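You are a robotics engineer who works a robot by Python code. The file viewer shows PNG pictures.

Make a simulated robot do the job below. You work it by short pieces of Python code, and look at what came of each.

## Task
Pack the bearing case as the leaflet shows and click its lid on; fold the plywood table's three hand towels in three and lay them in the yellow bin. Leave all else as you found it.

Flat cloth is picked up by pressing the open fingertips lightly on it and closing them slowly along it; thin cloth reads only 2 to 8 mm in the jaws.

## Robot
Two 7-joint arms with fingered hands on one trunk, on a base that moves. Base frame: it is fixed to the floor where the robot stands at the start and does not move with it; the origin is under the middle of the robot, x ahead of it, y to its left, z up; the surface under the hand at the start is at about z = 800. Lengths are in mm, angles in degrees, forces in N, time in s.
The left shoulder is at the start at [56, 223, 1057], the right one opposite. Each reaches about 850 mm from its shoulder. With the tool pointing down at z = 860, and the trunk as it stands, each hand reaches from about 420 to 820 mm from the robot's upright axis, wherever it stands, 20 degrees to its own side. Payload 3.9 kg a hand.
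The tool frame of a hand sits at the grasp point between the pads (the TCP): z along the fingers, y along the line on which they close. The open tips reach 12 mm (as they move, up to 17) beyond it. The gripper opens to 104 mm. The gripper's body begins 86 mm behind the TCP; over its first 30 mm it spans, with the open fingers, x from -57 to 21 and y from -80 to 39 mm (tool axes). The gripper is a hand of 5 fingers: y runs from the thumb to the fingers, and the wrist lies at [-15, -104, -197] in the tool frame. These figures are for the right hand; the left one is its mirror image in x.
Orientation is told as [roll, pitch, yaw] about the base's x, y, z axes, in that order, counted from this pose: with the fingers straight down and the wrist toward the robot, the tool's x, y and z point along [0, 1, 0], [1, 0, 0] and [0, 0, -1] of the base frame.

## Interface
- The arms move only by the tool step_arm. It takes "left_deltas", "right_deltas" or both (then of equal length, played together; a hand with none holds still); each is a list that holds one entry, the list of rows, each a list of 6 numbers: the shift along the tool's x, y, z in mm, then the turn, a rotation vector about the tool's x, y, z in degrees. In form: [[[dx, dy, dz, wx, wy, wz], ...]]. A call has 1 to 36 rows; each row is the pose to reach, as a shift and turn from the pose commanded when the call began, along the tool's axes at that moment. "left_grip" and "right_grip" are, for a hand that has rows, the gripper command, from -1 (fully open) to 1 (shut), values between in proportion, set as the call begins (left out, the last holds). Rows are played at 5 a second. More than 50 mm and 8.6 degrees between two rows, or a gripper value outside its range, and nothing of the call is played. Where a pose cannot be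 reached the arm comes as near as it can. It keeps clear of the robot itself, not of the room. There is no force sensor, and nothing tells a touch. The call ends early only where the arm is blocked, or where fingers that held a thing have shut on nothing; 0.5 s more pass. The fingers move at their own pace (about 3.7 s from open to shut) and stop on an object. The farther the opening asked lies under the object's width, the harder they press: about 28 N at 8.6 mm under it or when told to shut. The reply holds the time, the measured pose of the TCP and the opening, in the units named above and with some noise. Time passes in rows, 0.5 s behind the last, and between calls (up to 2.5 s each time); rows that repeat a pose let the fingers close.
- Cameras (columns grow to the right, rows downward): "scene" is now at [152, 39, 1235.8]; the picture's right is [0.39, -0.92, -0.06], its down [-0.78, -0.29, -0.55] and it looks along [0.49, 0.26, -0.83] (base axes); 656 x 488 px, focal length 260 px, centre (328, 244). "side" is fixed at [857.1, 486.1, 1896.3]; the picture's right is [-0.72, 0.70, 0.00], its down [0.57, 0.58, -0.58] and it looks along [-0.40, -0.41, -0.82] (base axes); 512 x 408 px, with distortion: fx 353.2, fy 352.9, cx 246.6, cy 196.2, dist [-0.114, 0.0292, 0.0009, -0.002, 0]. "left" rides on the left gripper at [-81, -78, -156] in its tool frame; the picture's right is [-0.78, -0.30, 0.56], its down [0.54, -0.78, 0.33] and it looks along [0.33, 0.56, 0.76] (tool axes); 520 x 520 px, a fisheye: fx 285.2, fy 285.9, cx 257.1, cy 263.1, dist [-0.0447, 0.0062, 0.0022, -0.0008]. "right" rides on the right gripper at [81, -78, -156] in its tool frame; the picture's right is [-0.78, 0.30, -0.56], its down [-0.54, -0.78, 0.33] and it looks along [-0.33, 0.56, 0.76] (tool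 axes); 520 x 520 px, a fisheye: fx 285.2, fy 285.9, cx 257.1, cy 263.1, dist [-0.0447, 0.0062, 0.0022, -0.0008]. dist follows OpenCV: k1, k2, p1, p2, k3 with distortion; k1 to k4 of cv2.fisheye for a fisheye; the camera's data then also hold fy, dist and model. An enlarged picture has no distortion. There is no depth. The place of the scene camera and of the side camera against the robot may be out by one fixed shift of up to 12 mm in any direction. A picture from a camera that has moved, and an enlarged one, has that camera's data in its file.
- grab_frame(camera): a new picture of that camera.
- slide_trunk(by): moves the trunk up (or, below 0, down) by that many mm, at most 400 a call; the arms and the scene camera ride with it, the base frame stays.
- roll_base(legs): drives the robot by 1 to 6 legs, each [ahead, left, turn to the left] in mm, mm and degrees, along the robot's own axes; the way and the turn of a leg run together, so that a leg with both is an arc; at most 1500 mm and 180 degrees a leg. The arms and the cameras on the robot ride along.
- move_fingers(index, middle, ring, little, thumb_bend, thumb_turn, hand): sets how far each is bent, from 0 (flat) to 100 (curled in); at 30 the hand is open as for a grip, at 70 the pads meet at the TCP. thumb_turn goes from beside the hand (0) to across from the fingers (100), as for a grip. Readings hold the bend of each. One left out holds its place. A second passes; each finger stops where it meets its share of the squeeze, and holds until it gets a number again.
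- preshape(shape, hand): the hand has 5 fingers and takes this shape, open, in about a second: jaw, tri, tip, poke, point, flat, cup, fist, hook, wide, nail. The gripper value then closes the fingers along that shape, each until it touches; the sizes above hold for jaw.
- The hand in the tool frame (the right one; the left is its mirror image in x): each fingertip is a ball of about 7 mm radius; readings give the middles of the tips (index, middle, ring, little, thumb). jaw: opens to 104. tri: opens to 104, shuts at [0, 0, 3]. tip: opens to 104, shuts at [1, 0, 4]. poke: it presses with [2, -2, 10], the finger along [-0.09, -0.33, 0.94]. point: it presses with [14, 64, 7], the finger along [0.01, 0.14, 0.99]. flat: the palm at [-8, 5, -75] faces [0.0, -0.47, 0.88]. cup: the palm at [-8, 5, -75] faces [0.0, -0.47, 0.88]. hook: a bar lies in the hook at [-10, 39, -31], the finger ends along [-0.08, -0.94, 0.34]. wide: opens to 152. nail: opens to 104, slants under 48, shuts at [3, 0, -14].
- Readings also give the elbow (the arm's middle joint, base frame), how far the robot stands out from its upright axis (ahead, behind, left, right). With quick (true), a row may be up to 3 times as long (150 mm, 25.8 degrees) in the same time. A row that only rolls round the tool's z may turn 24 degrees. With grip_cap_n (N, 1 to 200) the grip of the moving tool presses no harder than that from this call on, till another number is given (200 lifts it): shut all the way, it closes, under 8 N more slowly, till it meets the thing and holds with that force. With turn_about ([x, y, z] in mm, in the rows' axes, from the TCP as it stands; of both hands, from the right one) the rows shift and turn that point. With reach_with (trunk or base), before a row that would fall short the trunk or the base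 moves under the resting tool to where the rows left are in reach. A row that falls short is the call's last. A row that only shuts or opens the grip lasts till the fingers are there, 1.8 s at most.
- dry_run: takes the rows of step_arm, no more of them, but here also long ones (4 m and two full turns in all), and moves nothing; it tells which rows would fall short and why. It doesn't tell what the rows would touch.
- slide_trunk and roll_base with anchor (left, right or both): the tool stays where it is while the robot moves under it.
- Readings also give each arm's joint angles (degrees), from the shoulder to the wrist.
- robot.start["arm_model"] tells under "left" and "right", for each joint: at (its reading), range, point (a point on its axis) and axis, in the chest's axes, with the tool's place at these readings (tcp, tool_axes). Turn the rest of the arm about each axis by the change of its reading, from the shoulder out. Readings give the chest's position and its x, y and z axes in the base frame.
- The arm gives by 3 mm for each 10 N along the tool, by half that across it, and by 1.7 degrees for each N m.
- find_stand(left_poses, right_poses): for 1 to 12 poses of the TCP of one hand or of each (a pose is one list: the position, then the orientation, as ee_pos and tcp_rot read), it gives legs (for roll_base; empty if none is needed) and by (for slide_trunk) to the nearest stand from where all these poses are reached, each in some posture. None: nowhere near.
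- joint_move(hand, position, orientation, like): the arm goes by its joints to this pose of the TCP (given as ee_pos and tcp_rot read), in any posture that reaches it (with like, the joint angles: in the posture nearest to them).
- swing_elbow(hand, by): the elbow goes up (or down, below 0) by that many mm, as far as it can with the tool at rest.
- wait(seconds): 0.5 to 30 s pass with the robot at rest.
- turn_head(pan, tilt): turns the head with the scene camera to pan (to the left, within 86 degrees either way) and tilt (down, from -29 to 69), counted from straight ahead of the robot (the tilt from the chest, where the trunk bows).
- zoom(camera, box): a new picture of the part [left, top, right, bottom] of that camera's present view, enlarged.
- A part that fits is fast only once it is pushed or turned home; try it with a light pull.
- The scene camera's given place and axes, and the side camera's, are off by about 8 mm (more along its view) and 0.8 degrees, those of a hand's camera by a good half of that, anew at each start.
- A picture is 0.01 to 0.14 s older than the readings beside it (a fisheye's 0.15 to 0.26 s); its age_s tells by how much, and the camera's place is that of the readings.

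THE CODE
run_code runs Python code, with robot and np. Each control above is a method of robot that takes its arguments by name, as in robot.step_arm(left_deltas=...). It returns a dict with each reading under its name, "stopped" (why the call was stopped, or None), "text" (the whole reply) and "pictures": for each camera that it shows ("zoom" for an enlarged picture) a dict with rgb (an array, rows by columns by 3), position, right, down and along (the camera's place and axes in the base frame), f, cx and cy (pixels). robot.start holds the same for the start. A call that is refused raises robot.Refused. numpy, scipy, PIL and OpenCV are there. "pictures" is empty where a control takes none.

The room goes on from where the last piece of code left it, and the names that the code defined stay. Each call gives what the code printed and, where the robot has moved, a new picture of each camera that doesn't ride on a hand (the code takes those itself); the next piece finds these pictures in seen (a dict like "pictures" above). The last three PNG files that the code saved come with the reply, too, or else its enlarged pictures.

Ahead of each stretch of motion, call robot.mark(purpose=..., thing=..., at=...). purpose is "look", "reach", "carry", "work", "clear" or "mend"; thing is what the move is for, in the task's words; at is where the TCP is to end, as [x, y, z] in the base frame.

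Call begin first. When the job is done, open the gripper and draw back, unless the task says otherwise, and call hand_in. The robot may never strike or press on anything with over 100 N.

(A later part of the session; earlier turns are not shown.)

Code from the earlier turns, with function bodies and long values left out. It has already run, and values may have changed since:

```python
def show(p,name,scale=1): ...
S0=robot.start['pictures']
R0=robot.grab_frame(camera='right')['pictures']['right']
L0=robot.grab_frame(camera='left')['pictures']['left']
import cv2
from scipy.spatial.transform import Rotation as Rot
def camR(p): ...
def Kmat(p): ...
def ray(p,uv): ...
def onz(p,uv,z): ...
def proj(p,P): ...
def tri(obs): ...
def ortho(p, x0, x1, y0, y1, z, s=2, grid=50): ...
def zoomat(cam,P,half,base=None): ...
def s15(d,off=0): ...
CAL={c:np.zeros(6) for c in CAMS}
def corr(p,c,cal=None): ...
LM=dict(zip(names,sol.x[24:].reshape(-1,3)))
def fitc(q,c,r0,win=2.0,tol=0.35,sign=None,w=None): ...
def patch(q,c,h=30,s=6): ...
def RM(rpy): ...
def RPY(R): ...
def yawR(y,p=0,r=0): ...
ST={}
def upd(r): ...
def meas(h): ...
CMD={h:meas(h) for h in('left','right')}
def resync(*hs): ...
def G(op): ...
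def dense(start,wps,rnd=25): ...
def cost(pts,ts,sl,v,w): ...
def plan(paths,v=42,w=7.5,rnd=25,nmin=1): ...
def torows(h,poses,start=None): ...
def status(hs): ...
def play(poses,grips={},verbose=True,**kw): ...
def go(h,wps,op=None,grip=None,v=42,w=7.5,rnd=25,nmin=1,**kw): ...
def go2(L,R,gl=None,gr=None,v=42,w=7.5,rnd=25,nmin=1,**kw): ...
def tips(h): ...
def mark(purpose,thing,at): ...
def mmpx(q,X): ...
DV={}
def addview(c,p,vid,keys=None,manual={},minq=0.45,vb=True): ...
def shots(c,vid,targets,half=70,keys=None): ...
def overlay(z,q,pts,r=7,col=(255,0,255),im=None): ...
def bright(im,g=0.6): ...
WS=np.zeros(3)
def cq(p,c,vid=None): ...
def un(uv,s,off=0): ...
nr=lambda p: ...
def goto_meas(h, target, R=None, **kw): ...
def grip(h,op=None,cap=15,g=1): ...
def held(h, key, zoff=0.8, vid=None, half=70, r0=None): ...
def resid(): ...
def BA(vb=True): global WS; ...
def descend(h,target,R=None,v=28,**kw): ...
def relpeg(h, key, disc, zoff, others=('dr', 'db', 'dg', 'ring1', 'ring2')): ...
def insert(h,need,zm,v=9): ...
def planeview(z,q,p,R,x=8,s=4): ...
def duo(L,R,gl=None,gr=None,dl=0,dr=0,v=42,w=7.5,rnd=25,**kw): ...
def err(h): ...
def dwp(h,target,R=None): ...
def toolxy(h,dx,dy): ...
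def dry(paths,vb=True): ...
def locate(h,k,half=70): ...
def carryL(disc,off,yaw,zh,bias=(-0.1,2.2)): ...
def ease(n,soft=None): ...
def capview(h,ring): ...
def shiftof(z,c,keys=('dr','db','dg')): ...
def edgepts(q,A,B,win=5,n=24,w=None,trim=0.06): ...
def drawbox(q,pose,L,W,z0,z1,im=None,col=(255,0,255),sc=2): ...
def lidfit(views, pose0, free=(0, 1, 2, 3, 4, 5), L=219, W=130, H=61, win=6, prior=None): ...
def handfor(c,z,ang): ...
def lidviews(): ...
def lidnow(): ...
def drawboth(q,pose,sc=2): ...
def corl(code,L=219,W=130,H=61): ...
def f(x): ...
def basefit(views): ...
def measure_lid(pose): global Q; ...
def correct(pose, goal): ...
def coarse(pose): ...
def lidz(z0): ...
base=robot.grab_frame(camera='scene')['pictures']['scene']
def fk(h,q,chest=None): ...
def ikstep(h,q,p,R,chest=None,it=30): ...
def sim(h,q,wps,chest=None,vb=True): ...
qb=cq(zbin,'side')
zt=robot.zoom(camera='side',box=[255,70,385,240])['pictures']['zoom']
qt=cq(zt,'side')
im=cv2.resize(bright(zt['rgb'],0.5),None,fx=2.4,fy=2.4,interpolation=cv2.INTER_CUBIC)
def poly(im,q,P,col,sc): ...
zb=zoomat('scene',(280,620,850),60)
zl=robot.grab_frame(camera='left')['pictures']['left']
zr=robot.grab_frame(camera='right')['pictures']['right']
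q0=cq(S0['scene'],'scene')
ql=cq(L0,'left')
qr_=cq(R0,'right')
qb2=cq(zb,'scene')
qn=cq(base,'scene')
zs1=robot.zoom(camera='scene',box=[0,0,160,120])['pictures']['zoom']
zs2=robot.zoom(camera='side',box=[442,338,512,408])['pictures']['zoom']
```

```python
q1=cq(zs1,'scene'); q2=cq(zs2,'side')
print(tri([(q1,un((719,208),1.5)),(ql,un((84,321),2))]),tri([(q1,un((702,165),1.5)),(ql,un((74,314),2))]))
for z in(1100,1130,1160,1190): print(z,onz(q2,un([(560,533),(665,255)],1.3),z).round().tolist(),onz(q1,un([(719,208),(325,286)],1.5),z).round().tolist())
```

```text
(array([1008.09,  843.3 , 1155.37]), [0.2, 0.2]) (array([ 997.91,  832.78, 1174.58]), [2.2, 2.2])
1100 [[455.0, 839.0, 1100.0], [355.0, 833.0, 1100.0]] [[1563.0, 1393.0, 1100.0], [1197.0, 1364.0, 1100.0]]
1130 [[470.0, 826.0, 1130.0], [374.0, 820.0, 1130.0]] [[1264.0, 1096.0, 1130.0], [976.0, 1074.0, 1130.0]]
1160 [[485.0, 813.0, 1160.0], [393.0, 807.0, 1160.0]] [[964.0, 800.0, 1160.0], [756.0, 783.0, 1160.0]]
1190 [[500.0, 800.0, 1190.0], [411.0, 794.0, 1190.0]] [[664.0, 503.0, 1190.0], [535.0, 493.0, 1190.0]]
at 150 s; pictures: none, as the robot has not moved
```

```python
TA=3.9; RT=Rot.from_euler('z',TA,degrees=True).as_matrix()
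def W(u,v,z=0): return RT@np.array([u,v,z],float)
def UV(p): return np.array(p,float)@RT
def TR(yaw,pitch=0,roll=0): return yawR(yaw+TA,-pitch,roll)   # pitch>0: fingers point forward
def grid(o,a,b,st=15):
    o,a,b=map(lambda x:np.array(x,float),(o,a,b)); na=int(np.linalg.norm(a)/st)+2; nb=int(np.linalg.norm(b)/st)+2
    return (o+np.linspace(0,1,na)[:,None,None]*a+np.linspace(0,1,nb)[None,:,None]*b).reshape(-1,3)
OBST={'leaflet':grid(W(360,-298,805),W(130,0,263),W(0,-424,0)),
'case':np.r_[grid(W(417,-174,875),W(130,0),W(0,218)),grid(W(474,-100,899),W(16,0),W(0,70))],
'shelf':grid(W(-50,778,1155),W(1110,0),W(0,300),20),
'wall':grid(W(1085,-400,805),W(0,1200),[0,0,700],30),
'bin':np.r_[grid(W(78,560,877),W(273,0),W(0,8),8),grid(W(78,985,877),W(273,0),W(0,8),8),grid(W(78,560,877),W(8,0),W(0,430),8),grid(W(343,560,877),W(8,0),W(0,430),8)],
'bench2':grid(W(-600,530,880),W(640,0),W(0,500),25)}
print(UV([307,586,0]),UV([40,575,0]),UV([393,807,0]),UV([1008,843,0]),UV([538,-687,0]),UV([380,-273,0]))
def segd(P,a,b):
    d=b-a; t=np.clip((P-a)@d/(d@d+1e-9),0,1); return np.linalg.norm(P-a-t[:,None]*d,axis=1).min()
def clear(h,q,chest=None):
    P,R,pts,_=fk(h,q,chest); sx=1 if h=='right' else -1; T=lambda x,y,z:P+R@[sx*x,y,z]
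    caps={'upper':(pts[1],pts[3],52),'elbow':(pts[3],pts[3],70),'fore':(pts[3],pts[5],46),'wrist':(pts[5],pts[5],62),'cuff':(pts[5],T(-15,-50,-125),48),'palm':(T(-15,-50,-125),T(-15,5,-80),42),'fing':(T(0,35,-50),T(0,25,0),15),'thumb':(T(0,-35,-60),T(0,-20,0),14),'cam':(T(81,-78,-165),T(81,-78,-165),30)}
    out={}
    for o,Pc in OBST.items(): out[o]=min((round(segd(Pc,a,b)-r),k) for k,(a,b,r) in caps.items())
    return out
def chestat(u,v,hd,dz=0):
    Rz=Rot.from_euler('z',hd+TA,degrees=True).as_matrix(); A=np.array([[0.9872,0,-0.1593],[0,1,0],[0.1593,0,0.9872]]).T
    return W(u,v)+Rz@[18.3,0,1062+dz],Rz@A
def simc(h,q,wps,chest=None,lim=60):
    P,R,_,_=fk(h,q,chest); R=Rot.from_matrix(R).as_matrix()
    for w_ in wps:
        pts,ts,sl=dense((P,R),[w_],0); worst={}; em=0
        for i,(p,t) in enumerate(zip(pts[1:],ts[1:])):
            q,ep,er,jp=ikstep(h,q,p,sl(t).as_matrix(),chest,10); em=max(em,ep)
            if i%3==1:
                for o,c in clear(h,q,chest).items(): worst[o]=min(worst.get(o,(9999,'')),c)
        P,R=pts[-1],sl(ts[-1]).as_matrix()
        print(h[0],UV(P).round(),'err %.0f/%.0f %.0f'%(em,ep,er),'elb',UV(jp[3]).round(),'q',q.round().astype(int),{o:c for o,c in worst.items() if c[0]<lim})
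    return q
for (u,v,hd,dz) in[(150,200,0,0),(150,200,0,100)]:
    ch=chestat(u,v,hd,dz); print('stand',u,v,hd,dz)
    for h,s in(('left',1),('right',-1)):
        vc=150
        simc(h,ST[h+'_joint angles'],[(W(740,vc+s*75,950),TR(-s*30)),(W(765,vc+s*75,815),None),(W(680,vc+s*130,1230),TR(-s*25,40)),(W(960,vc+s*130,900),TR(-s*25,10)),(W(790,vc+s*130,825),TR(-s*25)),(W(660,vc+s*130,815),None),(W(900,vc+s*130,815),None)],ch)
```

```text
[346.15 563.76   0.  ] [ 79.02 570.95   0.  ] [446.98 778.4    0.  ] [1063.    772.49    0.  ] [ 490.03 -722.      0.  ] [ 360.55 -298.21    0.  ]
stand 150 200 0 0
l [740. 225. 950.] err 0/0 0 elb [ 508.  548. 1090.] q [105  26 -82  89  74 -70  36] {'shelf': (24, 'elbow')}
l [765. 225. 815.] err 0/0 0 elb [ 511.  540. 1023.] q [ 93  25 -88  84  64 -57  36] {}
l [ 680.  280. 1230.] err 0/0 0 elb [ 436.  634. 1159.] q [121  44 -66 111  64 -67  51] {}
l [960. 280. 900.] err 6/6 1 elb [ 535.  400. 1061.] q [ 99   0 -73  13  85 -47 -17] {}
l [790. 280. 825.] err 87/87 12 elb [ 531.  369. 1045.] q [ 97  -6 -82   7  92 -64 -16] {}
l [660. 280. 815.] err 169/169 23 elb [ 528.  354. 1041.] q [ 96  -8 -90   7  99 -74 -14] {}
l [900. 280. 815.] err 159/14 2 elb [ 532.  376. 1034.] q [ 96  -4 -96   7 106 -52 -18] {}
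r [740.  75. 950.] err 0/0 0 elb [ 469. -221. 1088.] q [ 106   40  -83   94 -100   67 -154] {'leaflet': (0, 'elbow')}
r [765.  75. 815.] err 0/0 0 elb [ 476. -212. 1027.] q [  93   38  -89   89 -110   53 -154] {'leaflet': (10, 'elbow')}
r [ 680.   20. 1230.] err 0/0 0 elb [ 379. -294. 1135.] q [ 121   58  -66  110 -105   60 -143] {'leaflet': (-11, 'elbow')}
r [960.  20. 900.] err 145/145 20 elb [ 493. -184. 1082.] q [ 105   33  -96   44  -93   41 -171] {'leaflet': (2, 'elbow')}
r [790.  20. 825.] err 141/0 0 elb [ 469. -220. 1090.] q [ 108   40 -110   84  -97   42 -155] {'leaflet': (14, 'elbow')}
r [660.  20. 815.] err 0/0 0 elb [ 409. -281. 1092.] q [ 112   55 -114  116 -118   47 -130] {'leaflet': (3, 'elbow'), 'case': (51, 'cuff')}
r [900.  20. 815.] err 96/96 14 elb [ 499. -174. 1071.] q [ 103   30 -108   49  -86   42 -171] {'leaflet': (2, 'elbow')}
stand 150 200 0 100
l [740. 225. 950.] err 0/0 0 elb [ 507.  553. 1137.] q [ 95  27 -86  92  64 -62  39] {'shelf': (-7, 'elbow')}
l [765. 225. 815.] err 0/0 0 elb [ 505.  529. 1070.] q [ 83  23 -91  79  55 -48  37] {}
l [ 680.  280. 1230.] err 0/0 0 elb [ 433.  655. 1202.] q [108  49 -68 124  49 -64  59] {}
l [960. 280. 900.] err 56/56 3 elb [ 527.  466. 1096.] q [ 88  11 -86  37  84 -38   0] {}
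l [790. 280. 825.] err 6/0 0 elb [ 503.  552. 1103.] q [ 89  27 -99  77  62 -43  39] {}
l [660. 280. 815.] err 0/0 0 elb [ 467.  611. 1091.] q [  86   39 -100  109   40  -54   62] {}
l [900. 280. 815.] err 0/0 0 elb [ 526.  415. 1079.] q [ 85   2 -89  21  90 -41  -9] {}
r [740.  75. 950.] err 0/0 0 elb [ 467. -226. 1145.] q [  97   41  -88   96 -109   57 -150] {'leaflet': (37, 'elbow')}
r [765.  75. 815.] err 0/0 0 elb [ 475. -200. 1082.] q [  84   36  -93   83 -118   43 -152] {'leaflet': (25, 'elbow')}
r [ 680.   20. 1230.] err 0/0 0 elb [ 354. -317. 1190.] q [ 110   66  -69  123 -118   51 -134] {'leaflet': (13, 'elbow')}
r [960.  20. 900.] err 144/144 19 elb [ 501. -172. 1163.] q [ 102   30 -112   43  -86   27 -170] {'leaflet': (35, 'elbow')}
r [790.  20. 825.] err 136/0 0 elb [ 489. -192. 1174.] q [ 105   33 -126   79  -99   25 -147] {}
r [660.  20. 815.] err 0/0 0 elb [ 434. -262. 1162.] q [ 104   49 -124  111 -137   36 -116] {'leaflet': (45, 'elbow'), 'case': (51, 'cuff')}
r [900.  20. 815.] err 20/20 4 elb [ 514. -131. 1103.] q [  90   22 -103   48  -93   34 -171] {'leaflet': (48, 'elbow')}
at 150 s; pictures: none, as the robot has not moved
```

```python
for (u,v,hd,dz) in[(60,150,0,0),(50,130,10,0)]:
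    ch=chestat(u,v,hd,dz); print('stand',u,v,hd,dz)
    for h,s in(('left',1),('right',-1)):
        vc=150; vw=300; y0=-35 if s>0 else 20; y1=-15 if s>0 else 15
        q=ST[h+'_joint angles']
        q=simc(h,q,[(W(740,vc+s*75,950),TR(y0)),(W(765,vc+s*75,815),None),(W(720,220+s*100,1050),TR(y0,20)),(W(700,vw+s*125,1230),TR(y1,40)),(W(430,vw+s*125,900),TR(y1,0)),(W(570,vw+s*125,830),TR(y1)),(W(685,vw+s*125,815),None),(W(450,vw+s*125,830),None),(W(450,vw+s*125,1020),TR(y1,20))],ch)
```

```text
stand 60 150 0 0
l [740. 225. 950.] err 0/0 0 elb [ 427.  476. 1083.] q [103  22 -80  63  84 -66   7] {}
l [765. 225. 815.] err 0/0 0 elb [ 431.  458. 1017.] q [ 91  19 -83  55  81 -53   1] {}
l [ 720.  320. 1050.] err 0/0 0 elb [ 363.  587. 1084.] q [104  45 -71  83  87 -56   4] {}
l [ 700.  425. 1230.] err 0/0 0 elb [ 310.  628. 1125.] q [116  55 -66  88  72 -56  23] {}
l [430. 425. 900.] err 0/0 0 elb [ 141.  698. 1061.] q [ 99  89 -79 143  74 -68  43] {'shelf': (50, 'elbow')}
l [570. 425. 830.] err 0/0 0 elb [ 250.  671. 1039.] q [ 91  70 -86 116  64 -57  38] {'shelf': (55, 'elbow')}
l [685. 425. 815.] err 0/0 0 elb [ 328.  621. 1028.] q [ 91  53 -86  88  71 -53  25] {}
l [450. 425. 830.] err 0/0 0 elb [ 158.  697. 1051.] q [ 89  86 -87 140  58 -58  47] {}
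l [ 450.  425. 1020.] err 6/2 0 elb [ 125.  699. 1044.] q [ 169   95 -126  143   80  -68   40] {'shelf': (54, 'elbow')}
r [740.  75. 950.] err 0/0 0 elb [ 427. -177. 1094.] q [ 106   22  -84   67 -104   67 -152] {'leaflet': (42, 'elbow'), 'case': (46, 'thumb')}
r [765.  75. 815.] err 0/0 0 elb [ 433. -161. 1027.] q [  94   19  -88   60 -110   54 -153] {}
r [ 720.  120. 1050.] err 0/0 0 elb [ 414. -199. 1122.] q [ 111   26  -82   85 -119   62 -133] {'leaflet': (53, 'elbow')}
r [ 700.  175. 1230.] err 0/0 0 elb [ 404. -153. 1195.] q [ 124   17  -77   83 -131   66 -121] {}
r [430. 175. 900.] err 0/0 0 elb [ 433. -153. 1099.] q [ 107   17  -87  130 -118   94  -83] {}
r [570. 175. 830.] err 0/0 0 elb [ 433. -166. 1053.] q [  99   20  -95  106 -128   75 -102] {}
r [685. 175. 815.] err 0/0 0 elb [ 441. -130. 1041.] q [  97   13  -95   78 -122   62 -121] {}
r [450. 175. 830.] err 0/0 0 elb [ 435. -157. 1051.] q [  99   18  -96  127 -131   89  -84] {}
r [ 450.  175. 1020.] err 0/0 0 elb [ 417. -159. 1161.] q [ 118   18  -78  134 -122  100  -83] {}
stand 50 130 10 0
l [740. 225. 950.] err 0/0 0 elb [ 390.  415. 1088.] q [104   3 -78  41  89 -65  -9] {'shelf': (59, 'elbow')}
l [765. 225. 815.] err 0/0 0 elb [ 394.  372. 1023.] q [ 92  -4 -78  24  89 -54 -21] {}
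l [ 720.  320. 1050.] err 0/0 0 elb [ 337.  544. 1087.] q [104  28 -70  67  91 -55  -7] {}
l [ 700.  425. 1230.] err 0/0 0 elb [ 280.  595. 1137.] q [115  40 -67  75  77 -50  15] {}
l [430. 425. 900.] err 0/0 0 elb [ 123.  681. 1059.] q [ 98  74 -80 133  74 -67  38] {}
l [570. 425. 830.] err 0/0 0 elb [ 227.  644. 1030.] q [ 91  54 -85 104  68 -57  30] {}
l [685. 425. 815.] err 0/0 0 elb [ 307.  580. 1020.] q [ 91  36 -84  72  75 -53  14] {}
l [450. 425. 830.] err 0/0 0 elb [ 136.  678. 1038.] q [ 89  71 -85 129  62 -58  40] {}
l [ 450.  425. 1020.] err 0/0 0 elb [  90.  685. 1073.] q [106  79 -70 135  77 -60  38] {'shelf': (54, 'elbow')}
r [740.  75. 950.] err 0/0 0 elb [ 450. -199. 1091.] q [ 106   34  -85   76 -107   69 -146] {'leaflet': (14, 'elbow'), 'case': (48, 'thumb')}
r [765.  75. 815.] err 0/0 0 elb [ 455. -186. 1029.] q [  94   32  -89   70 -114   55 -145] {'leaflet': (36, 'elbow')}
r [ 720.  120. 1050.] err 0/0 0 elb [ 440. -212. 1117.] q [ 111   37  -82   92 -122   66 -129] {'leaflet': (27, 'elbow')}
r [ 700.  175. 1230.] err 0/0 0 elb [ 435. -160. 1189.] q [ 125   26  -78   88 -133   72 -119] {'leaflet': (46, 'elbow')}
r [430. 175. 900.] err 0/0 0 elb [ 467. -138. 1092.] q [ 106   23  -86  133 -118   99  -78] {}
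r [570. 175. 830.] err 0/0 0 elb [ 462. -169. 1048.] q [  98   29  -94  110 -129   79  -98] {}
r [685. 175. 815.] err 0/0 0 elb [ 467. -143. 1039.] q [  96   24  -94   84 -125   66 -116] {}
r [450. 175. 830.] err 0/0 0 elb [ 467. -147. 1043.] q [  97   25  -94  131 -131   94  -80] {}
r [ 450.  175. 1020.] err 0/0 0 elb [ 453. -140. 1156.] q [ 117   23  -78  136 -120  107  -80] {}
at 150 s; pictures: none, as the robot has not moved
```

```python
def basepose(): return np.array(ST['robot x, y, heading'],float)
def legto(x,y,hd,frm=None):
    b=basepose() if frm is None else frm; dth=hd-b[2]; th=np.radians(dth); d=Rot.from_euler('z',-b[2],degrees=True).as_matrix()[:2,:2]@(np.array([x,y])-b[:2])
    V=np.eye(2) if abs(th)<1e-4 else np.array([[np.sin(th),-(1-np.cos(th))],[1-np.cos(th),np.sin(th)]])/th
    a=np.linalg.solve(V,d); return [round(float(a[0]),1),round(float(a[1]),1),round(float(dth),1)]
def roll(stands,**kw):
    legs=[]; b=basepose(); b0=b.copy()
    for u,v,hd in stands:
        t=np.r_[W(u,v)[:2],hd+TA]; legs.append(legto(*t,frm=b)); b=t
    e={h:(meas(h)[1].T@err(h),meas(h)[1].T@CMD[h][1]) for h in CMD}
    r=upd(robot.roll_base(legs=legs,**kw))
    for h in CMD: p,R=meas(h); CMD[h]=(p-R@e[h][0],R@e[h][1])
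    b=basepose(); print('legs',legs,'->',b,'uv',UV([b[0],b[1],0]),'stopped',r['stopped']); status(CMD); return r
mark('reach','green hand towel',W(765,150,815))
r=roll([(55,150,0)])
base=robot.grab_frame(camera='scene')['pictures']['scene']; qn=cq(base,'scene')
def orthoT(q,u0,u1,v0,v1,z,s=2,g=50,gam=0.85):
    q2=dict(q); 
    for k in('position','right','down','along'): q2[k]=UV(q[k])
    return bright(ortho(q2,u0,u1,v0,v1,z,s,g),gam)
show(orthoT(qn,300,1000,-250,600,809.3,1.6,50),'a')
print([UV(LM[k]).round(1) for k in('bNL','bNR','bFR','bFL')])
```

```text
legs [[51.4, 151.7, 4.1]] -> [ 45.6 159.7   4. ] uv [ 56.36 156.23   0.  ] stopped None
left pos [ 522.3  521.2 1000.7] rot [  0.1  -0.2 -21.2] err [-0.1  -1.51  1.3 ] open 39.6 elbow [181.0, 698.0, 1078.9] t 151.7
right pos [442.7 -75.3 960.8] rot [ 0.  -0.1 23.9] err [ 0.17 -1.09  0.8 ] open 41.4 elbow [196.0, -378.0, 1073.0] t 151.7
[array([358.6, 441.7, 809.1]), array([357.1, 162.6, 809. ]), array([636.7, 162.2, 809.1]), array([637.3, 441.3, 809.1])]
at 152 s; pictures: scene, side, a.png
```

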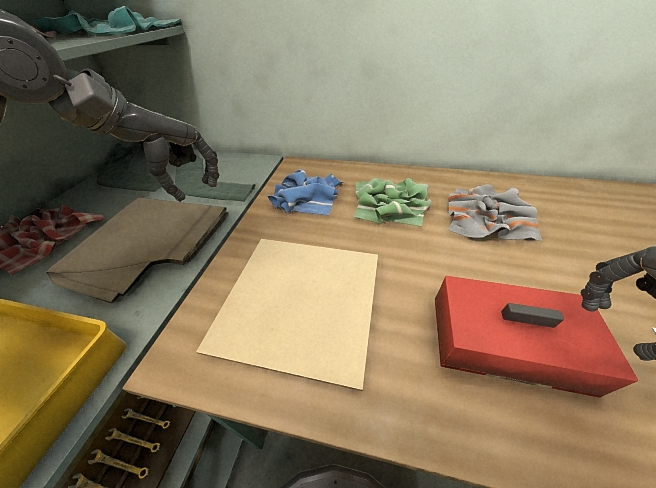

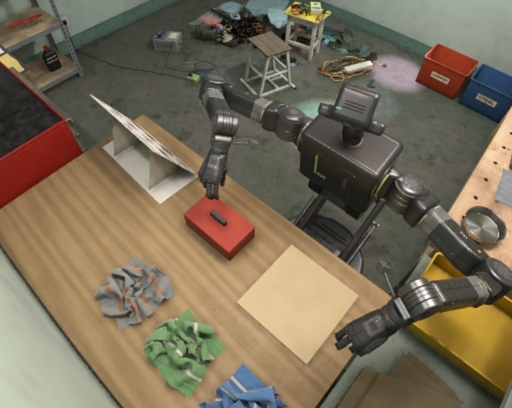

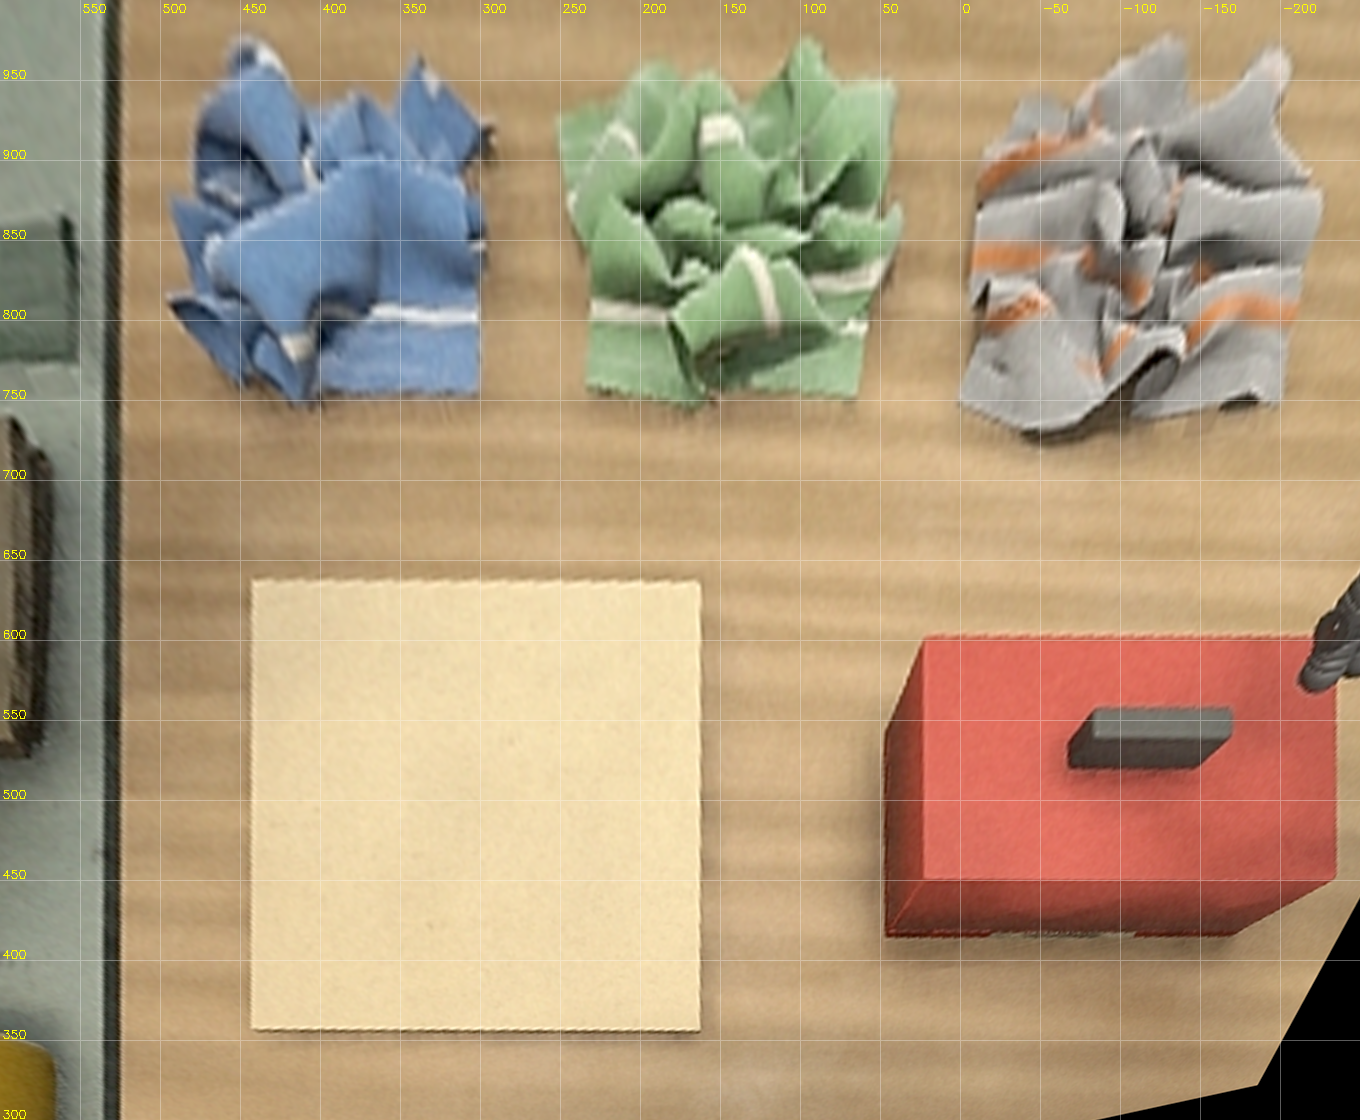

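```python
def cq(p,c,vid=None):
    q=corr(p,c,CAL[c]+DV.get(vid,0))
    if c=='scene': q['position']=q['position']+Rot.from_euler('z',basepose()[2],degrees=True).as_matrix()@WS
    return q
def look(c,uvz,half):
    z=zoomat(c,W(*uvz),half); return cq(z,c)
qa=look('side',(830,145,815),45); qb_=look('scene',(800,145,815),45)
show(np.hstack([orthoT(qa,720,960,20,270,808,3.2,20),orthoT(qb_,720,960,20,270,808,3.2,20)]),'a')
show(bright(qb_['rgb'],0.8),'b',1.6)
```

```text
at 152 s; pictures: a.png, b.png
```

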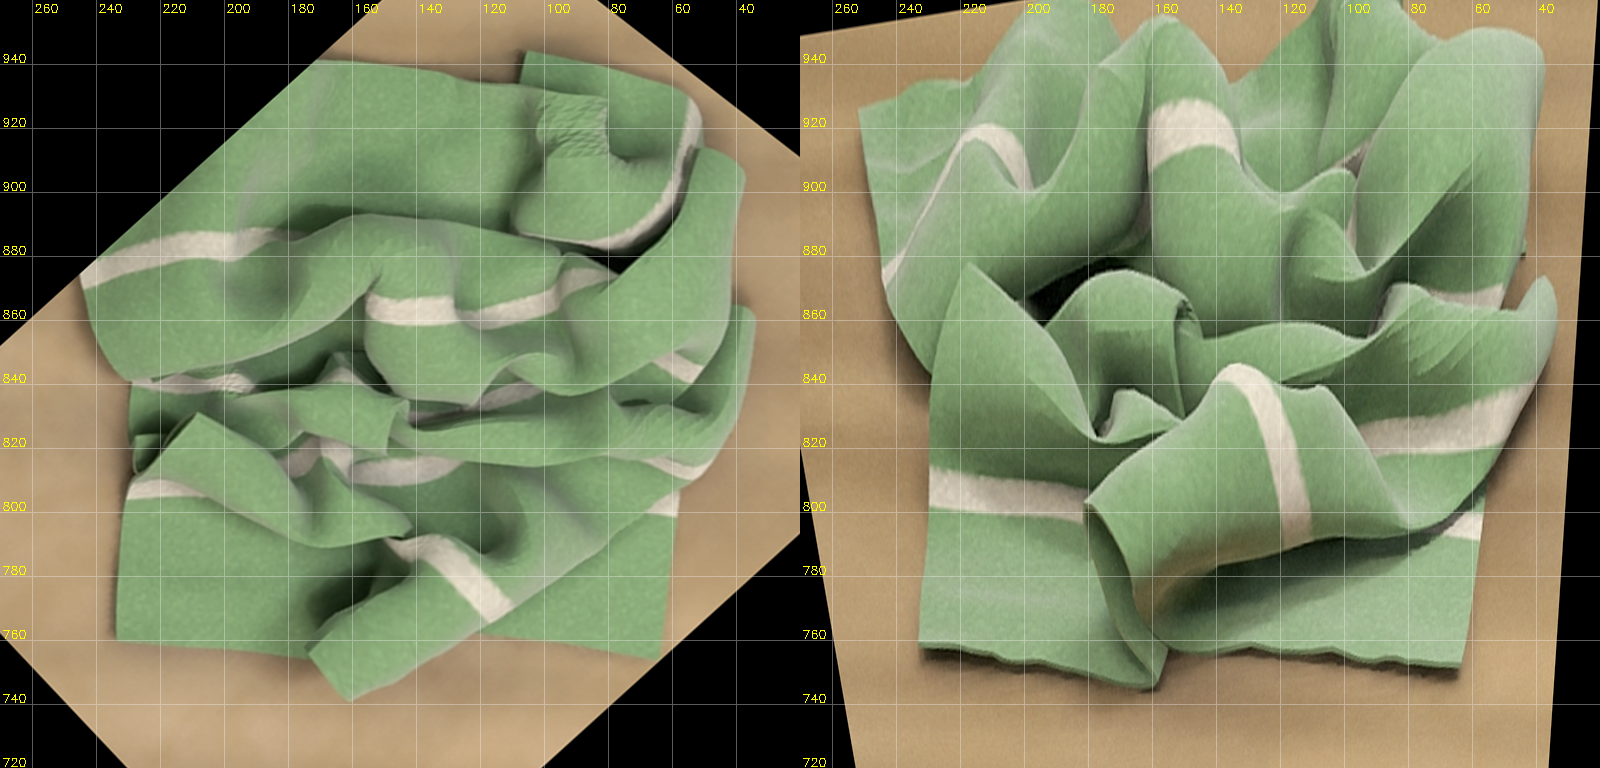

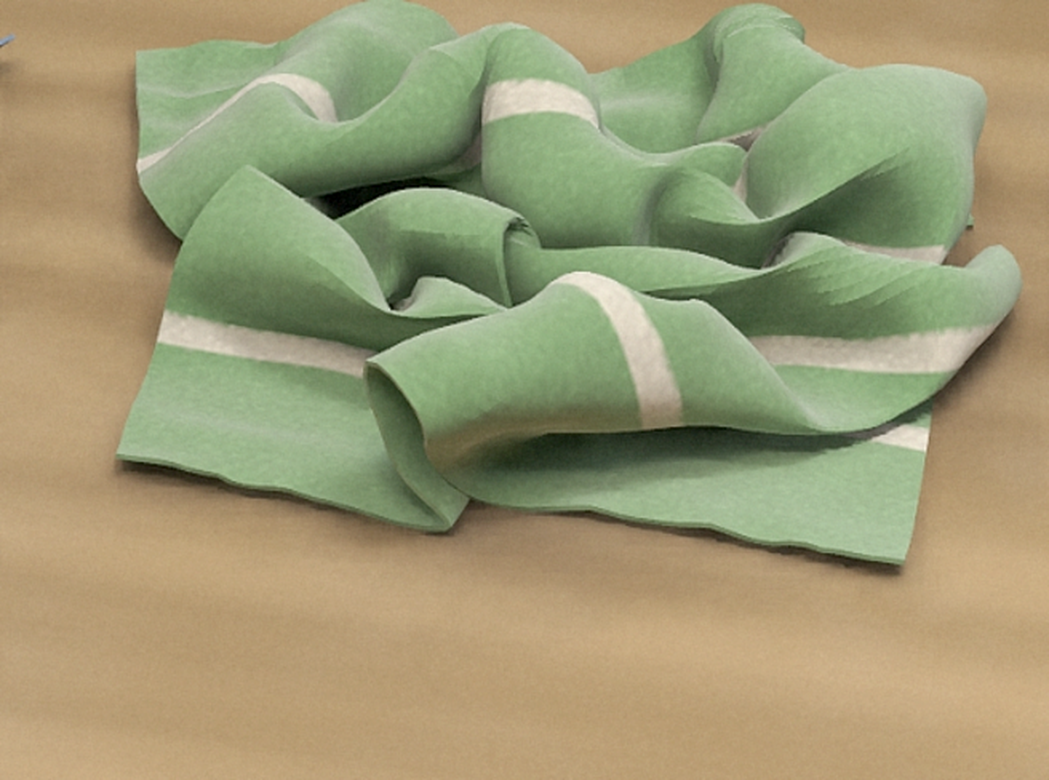

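```python
def ydir(yaw): return np.array([np.cos(np.radians(yaw)),np.sin(np.radians(yaw))])
def curq(h): return ST[h+'_joint angles']
yL,yR=-35,18
eL=np.array([760.5,226.]); eR=np.array([755.5,73.])      # where the thumbs are to land
gL=eL+22.5*ydir(yL); gR=eR+22.5*ydir(yR)
hL=gL-18*ydir(yL); hR=gR-18*ydir(yR)
Lw=[(W(*(hL-[30,-40]),930),TR(yL,2)),(W(*hL,852),TR(yL,2.5))]
Rw=[(W(*(hR-[80,40]),945),TR(yR,2)),(W(*hR,852),TR(yR,2.5))]
simc('left',curq('left'),Lw+[(W(*gL,815),None)]); simc('right',curq('right'),Rw+[(W(*gR,815),None)])
t=dry({'left':Lw+[(W(*gL,815),None)],'right':Rw+[(W(*gR,815),None)]})
if 'every row' in t:
    mark('reach','green hand towel',W(*gR,816))
    duo(Lw,Rw,gl=G(31),gr=G(31),rnd=50)
    ql=look('left',(*gL,815),90); qr=look('right',(*gR,815),90)
    show(np.hstack([bright(ql['rgb'],0.8),bright(qr['rgb'],0.8)]),'a',1.5)
    show(np.hstack([orthoT(ql,720,840,160,270,808,6,10),orthoT(qr,720,840,30,140,808,6,10)]),'b')
```

```text
l [734. 263. 930.] err 0/0 0 elb [ 411.  515. 1068.] q [101  28 -80  68  84 -62   5] {'shelf': (58, 'elbow')}
l [764. 223. 852.] err 0/0 0 elb [ 428.  468. 1032.] q [ 94  19 -82  57  81 -53   3] {}
l [779. 213. 815.] err 0/0 0 elb [ 432.  441. 1014.] q [ 91  15 -82  49  81 -50  -2] {}
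r [680.  34. 945.] err 0/0 0 elb [ 388. -244. 1088.] q [ 106   36  -85   89 -109   68 -141] {'leaflet': (44, 'elbow'), 'case': (45, 'thumb')}
r [760.  74. 852.] err 0/0 0 elb [ 425. -170. 1043.] q [  97   21  -88   65 -112   56 -148] {'leaflet': (41, 'elbow')}
r [777.  80. 815.] err 0/0 0 elb [ 430. -148. 1024.] q [  93   17  -88   57 -113   51 -151] {}
every row is in reach
left pos [747.2 272.5 854.3] rot [  0.3  -2.5 -31.3] err [-0.02 -2.38  2.3 ] open 30.3 elbow [394.0, 497.0, 1034.0] t 155.5
right pos [753.1 124.9 853.8] rot [-0.1 -2.6 22.2] err [ 0.14 -0.99  1.8 ] open 31.8 elbow [434.0, -144.0, 1043.0] t 155.5
at 156 s; pictures: scene, side, a.png, b.png
```

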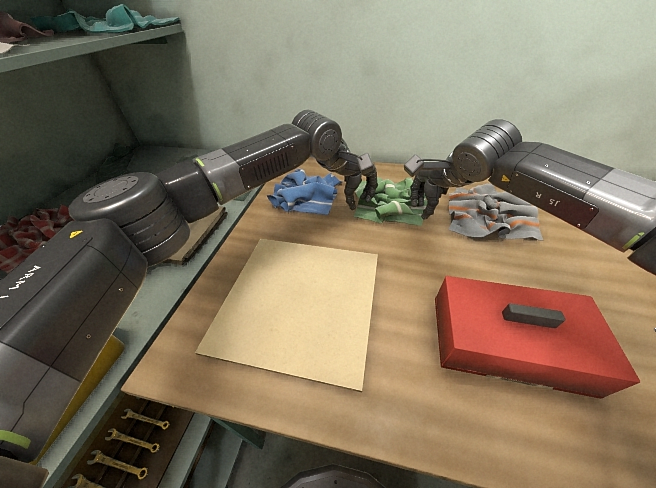

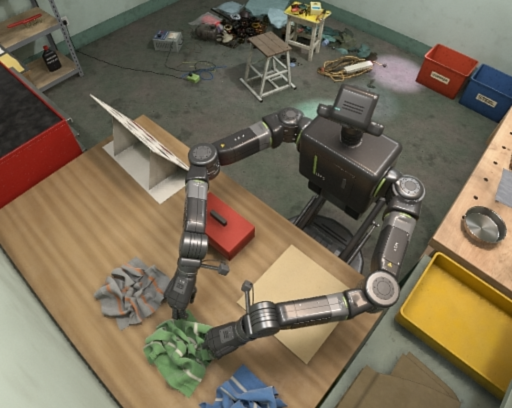

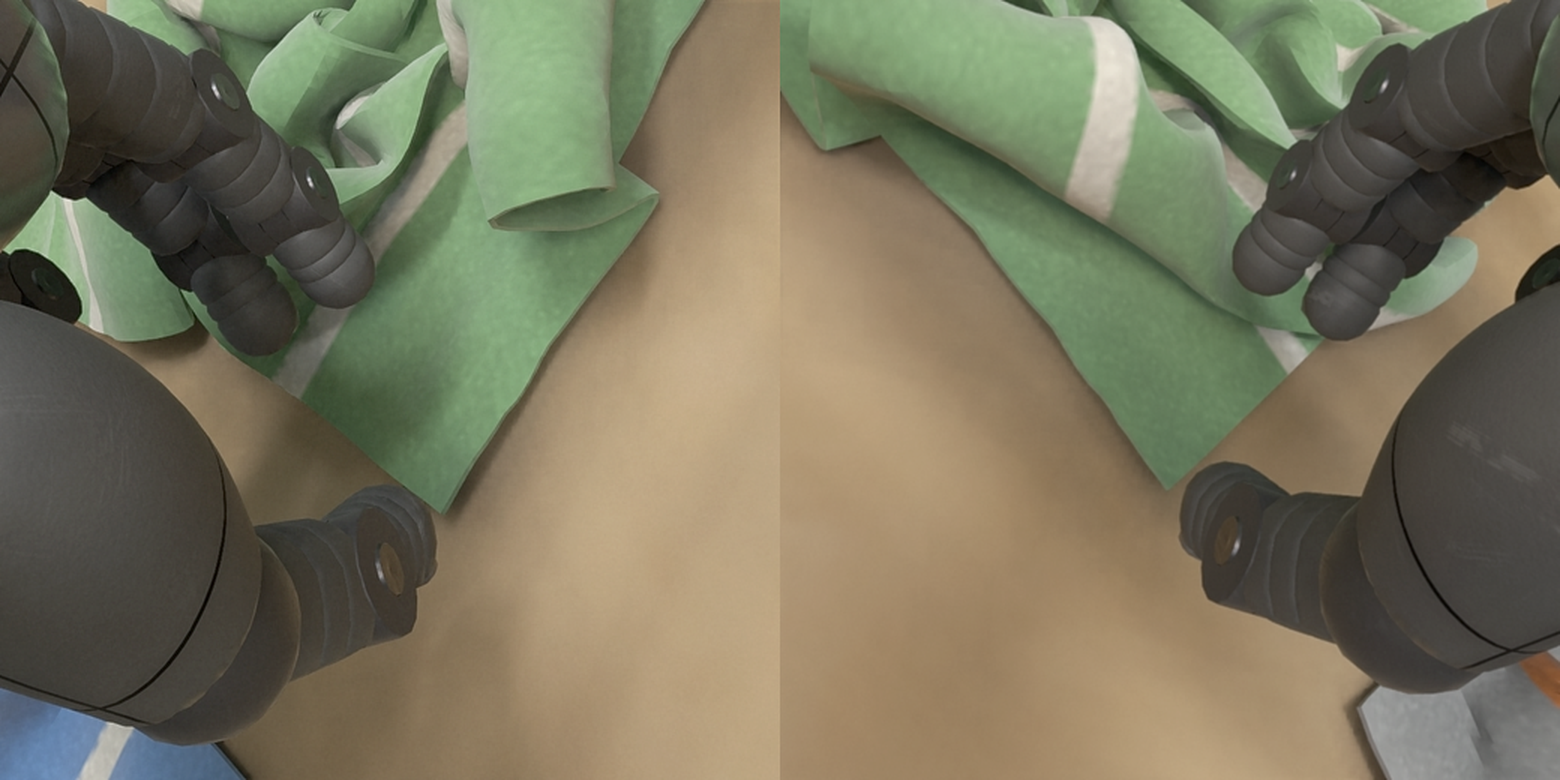

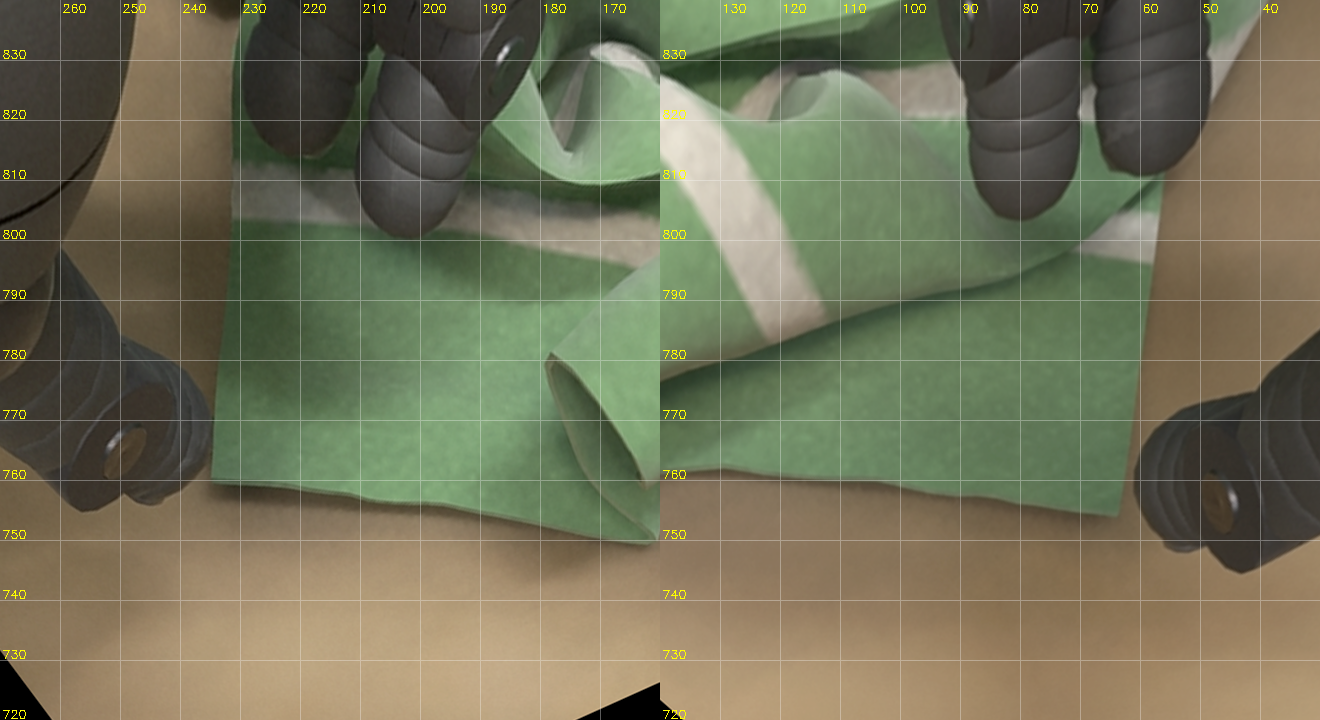

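```python
def landpath(h,g,zm,back=14,zs=None,yaw=None):
    e=err(h); yaw=RPY(CMD[h][1])[2]-TA if yaw is None else yaw; zs=zs or zm+7
    return [(W(*(g-back*ydir(yaw)),zs+2)-e,None),(W(*g,zs)-e,None),(W(*g,zm)-e,None)]
duo(landpath('left',gL+[0.5,1],815.4,8),landpath('right',gR,815.4),v=12,rnd=4)
print(ST['left_fingertips'],ST['right_fingertips'])
def handpics(name='a',half=80,gam=0.75):
    ims=[]
    for h in('left','right'): p,R=meas(h); ims.append(bright(zoomat(h,p+R@[0,0,5],half)['rgb'],gam))
    show(np.hstack(ims),name,1.5)
handpics()
def scenepic(name='b',half=None,c='scene',sc=1.8,at=None):
    pl,pr=meas('left')[0],meas('right')[0]; base=robot.grab_frame(camera=c)['pictures'][c]
    at=(pl+pr)/2 if at is None else at
    half=half or 0.5*np.linalg.norm(proj(base,pl)-proj(base,pr))+25
    z=zoomat(c,at,half,base); show(bright(z['rgb'],0.75),name,sc); return cq(z,c)
q=scenepic()
```

```text
left pos [763.4 266.8 815.8] rot [  0.3  -2.5 -31.3] err [ 0.32 -2.19  2.7 ] open 30.3 elbow [400.0, 473.0, 1014.0] t 157.2
right pos [769.2 132.3 816. ] rot [-0.1 -2.6 22.2] err [-0.32 -1.3   2.4 ] open 31.8 elbow [437.0, -122.0, 1024.0] t 157.2
[[-7.7, 22.1, 4.7], [9.2, 22.2, 3.4], [24.4, -7.2, -54.5], [35.9, -7.4, -61.6], [0.2, -22.7, 3.3]] [[8.7, 21.7, 4.1], [-8.9, 23.4, 4.5], [-24.9, -7.2, -55.7], [-35.8, -8.3, -63.2], [0.4, -23.2, 3.0]]
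at 157 s; pictures: scene, side, a.png, b.png
```

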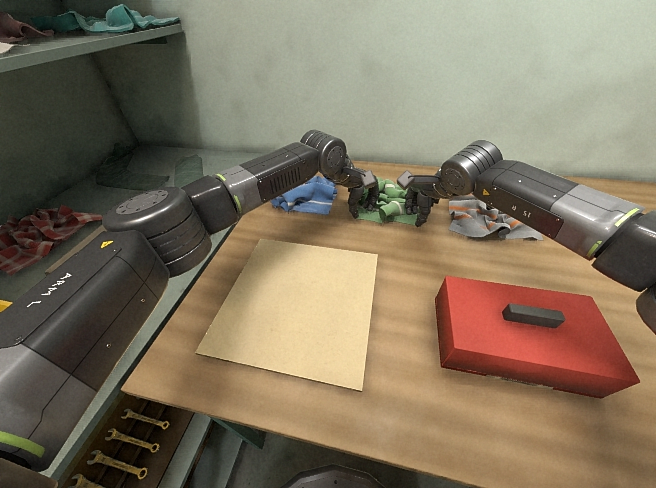

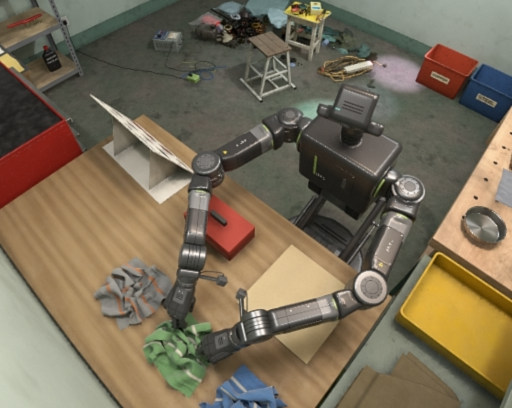

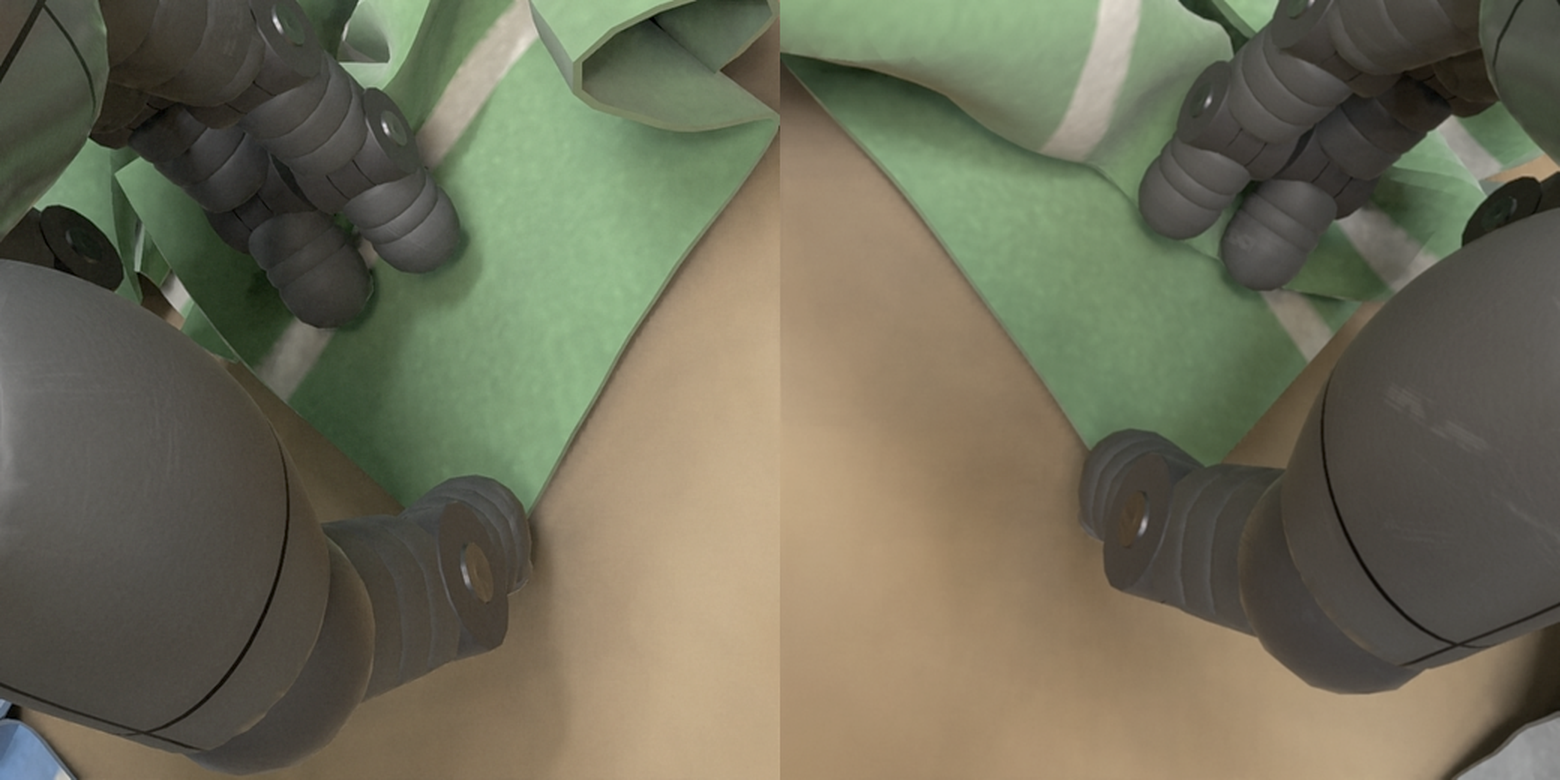

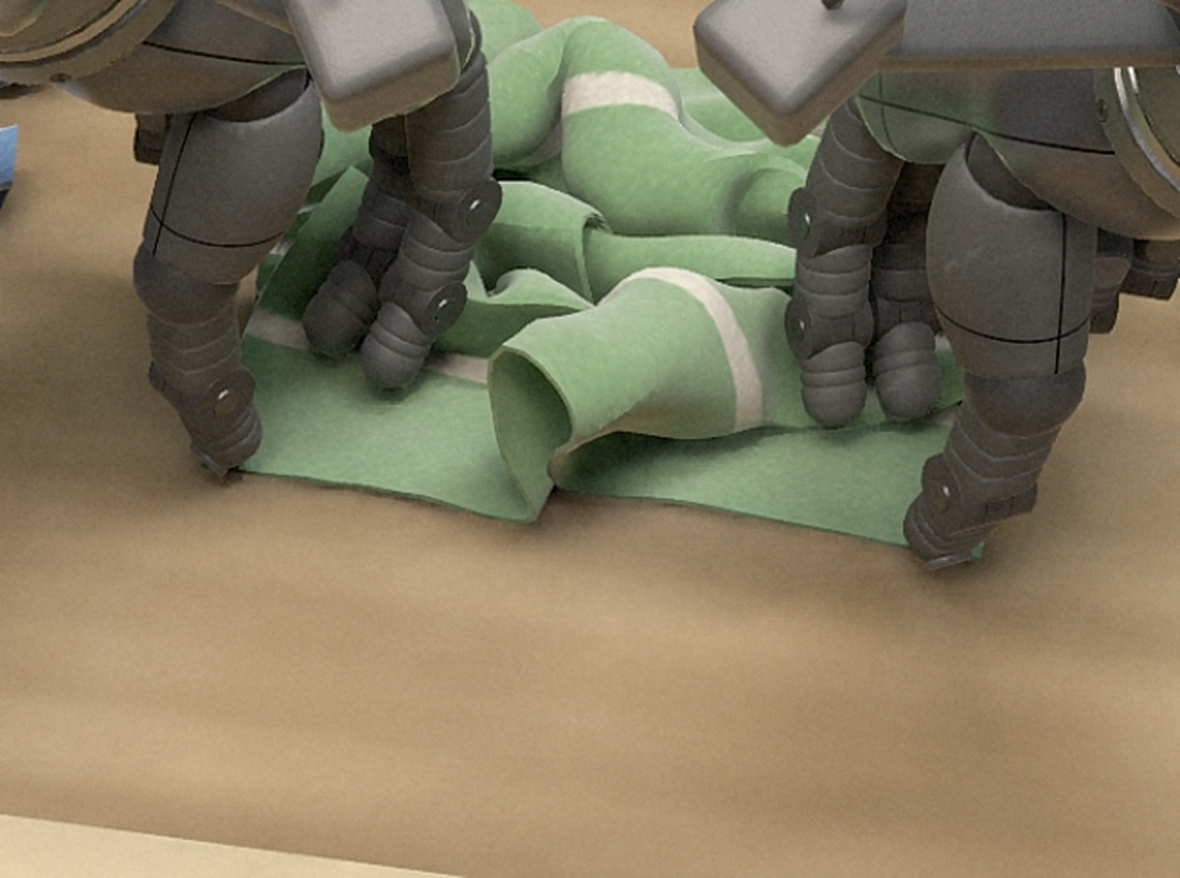

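```python
mark('work','green hand towel',W(*gL,815))
pl,Rl=CMD['left']; pr,Rr=CMD['right']; b=W(*(-11*ydir(yR)),0)
Ls=[(pl-[0,0,1.3],Rl)]*8
Rs=[(pr+[0,0,6],Rr),(pr+[0,0,8]+0.4*b,Rr),(pr+[0,0,8]+b,Rr),(pr+[0,0,4]+b,Rr),(pr+[0,0,0]+b,Rr)]+[(pr-[0,0,1.3]+b,Rr)]*3
play({'left':Ls,'right':Rs},{'left':1},grip_cap_n=20)
print(ST['left_fingertips'],ST['right_fingertips'])
handpics(); q=scenepic()
```

```text
left pos [763.1 266.7 813.8] rot [  0.3  -2.5 -31.3] err [ 0.02 -2.29  2.  ] open 0.0 elbow [400.0, 474.0, 1013.0] t 159.3
right pos [759.4 128.4 814.2] rot [-0.1 -2.5 22.2] err [ 0.08 -1.1   1.9 ] open 31.8 elbow [435.0, -134.0, 1024.0] t 159.3
[[-7.0, 3.3, 3.9], [8.9, -1.4, 2.2], [25.6, -7.5, -57.6], [35.8, -7.9, -65.3], [-0.2, -2.9, 3.0]] [[8.7, 21.7, 4.1], [-8.9, 23.4, 4.5], [-24.9, -7.2, -55.7], [-35.8, -8.3, -63.2], [0.4, -23.2, 3.0]]
at 160 s; pictures: scene, side, a.png, b.png
```

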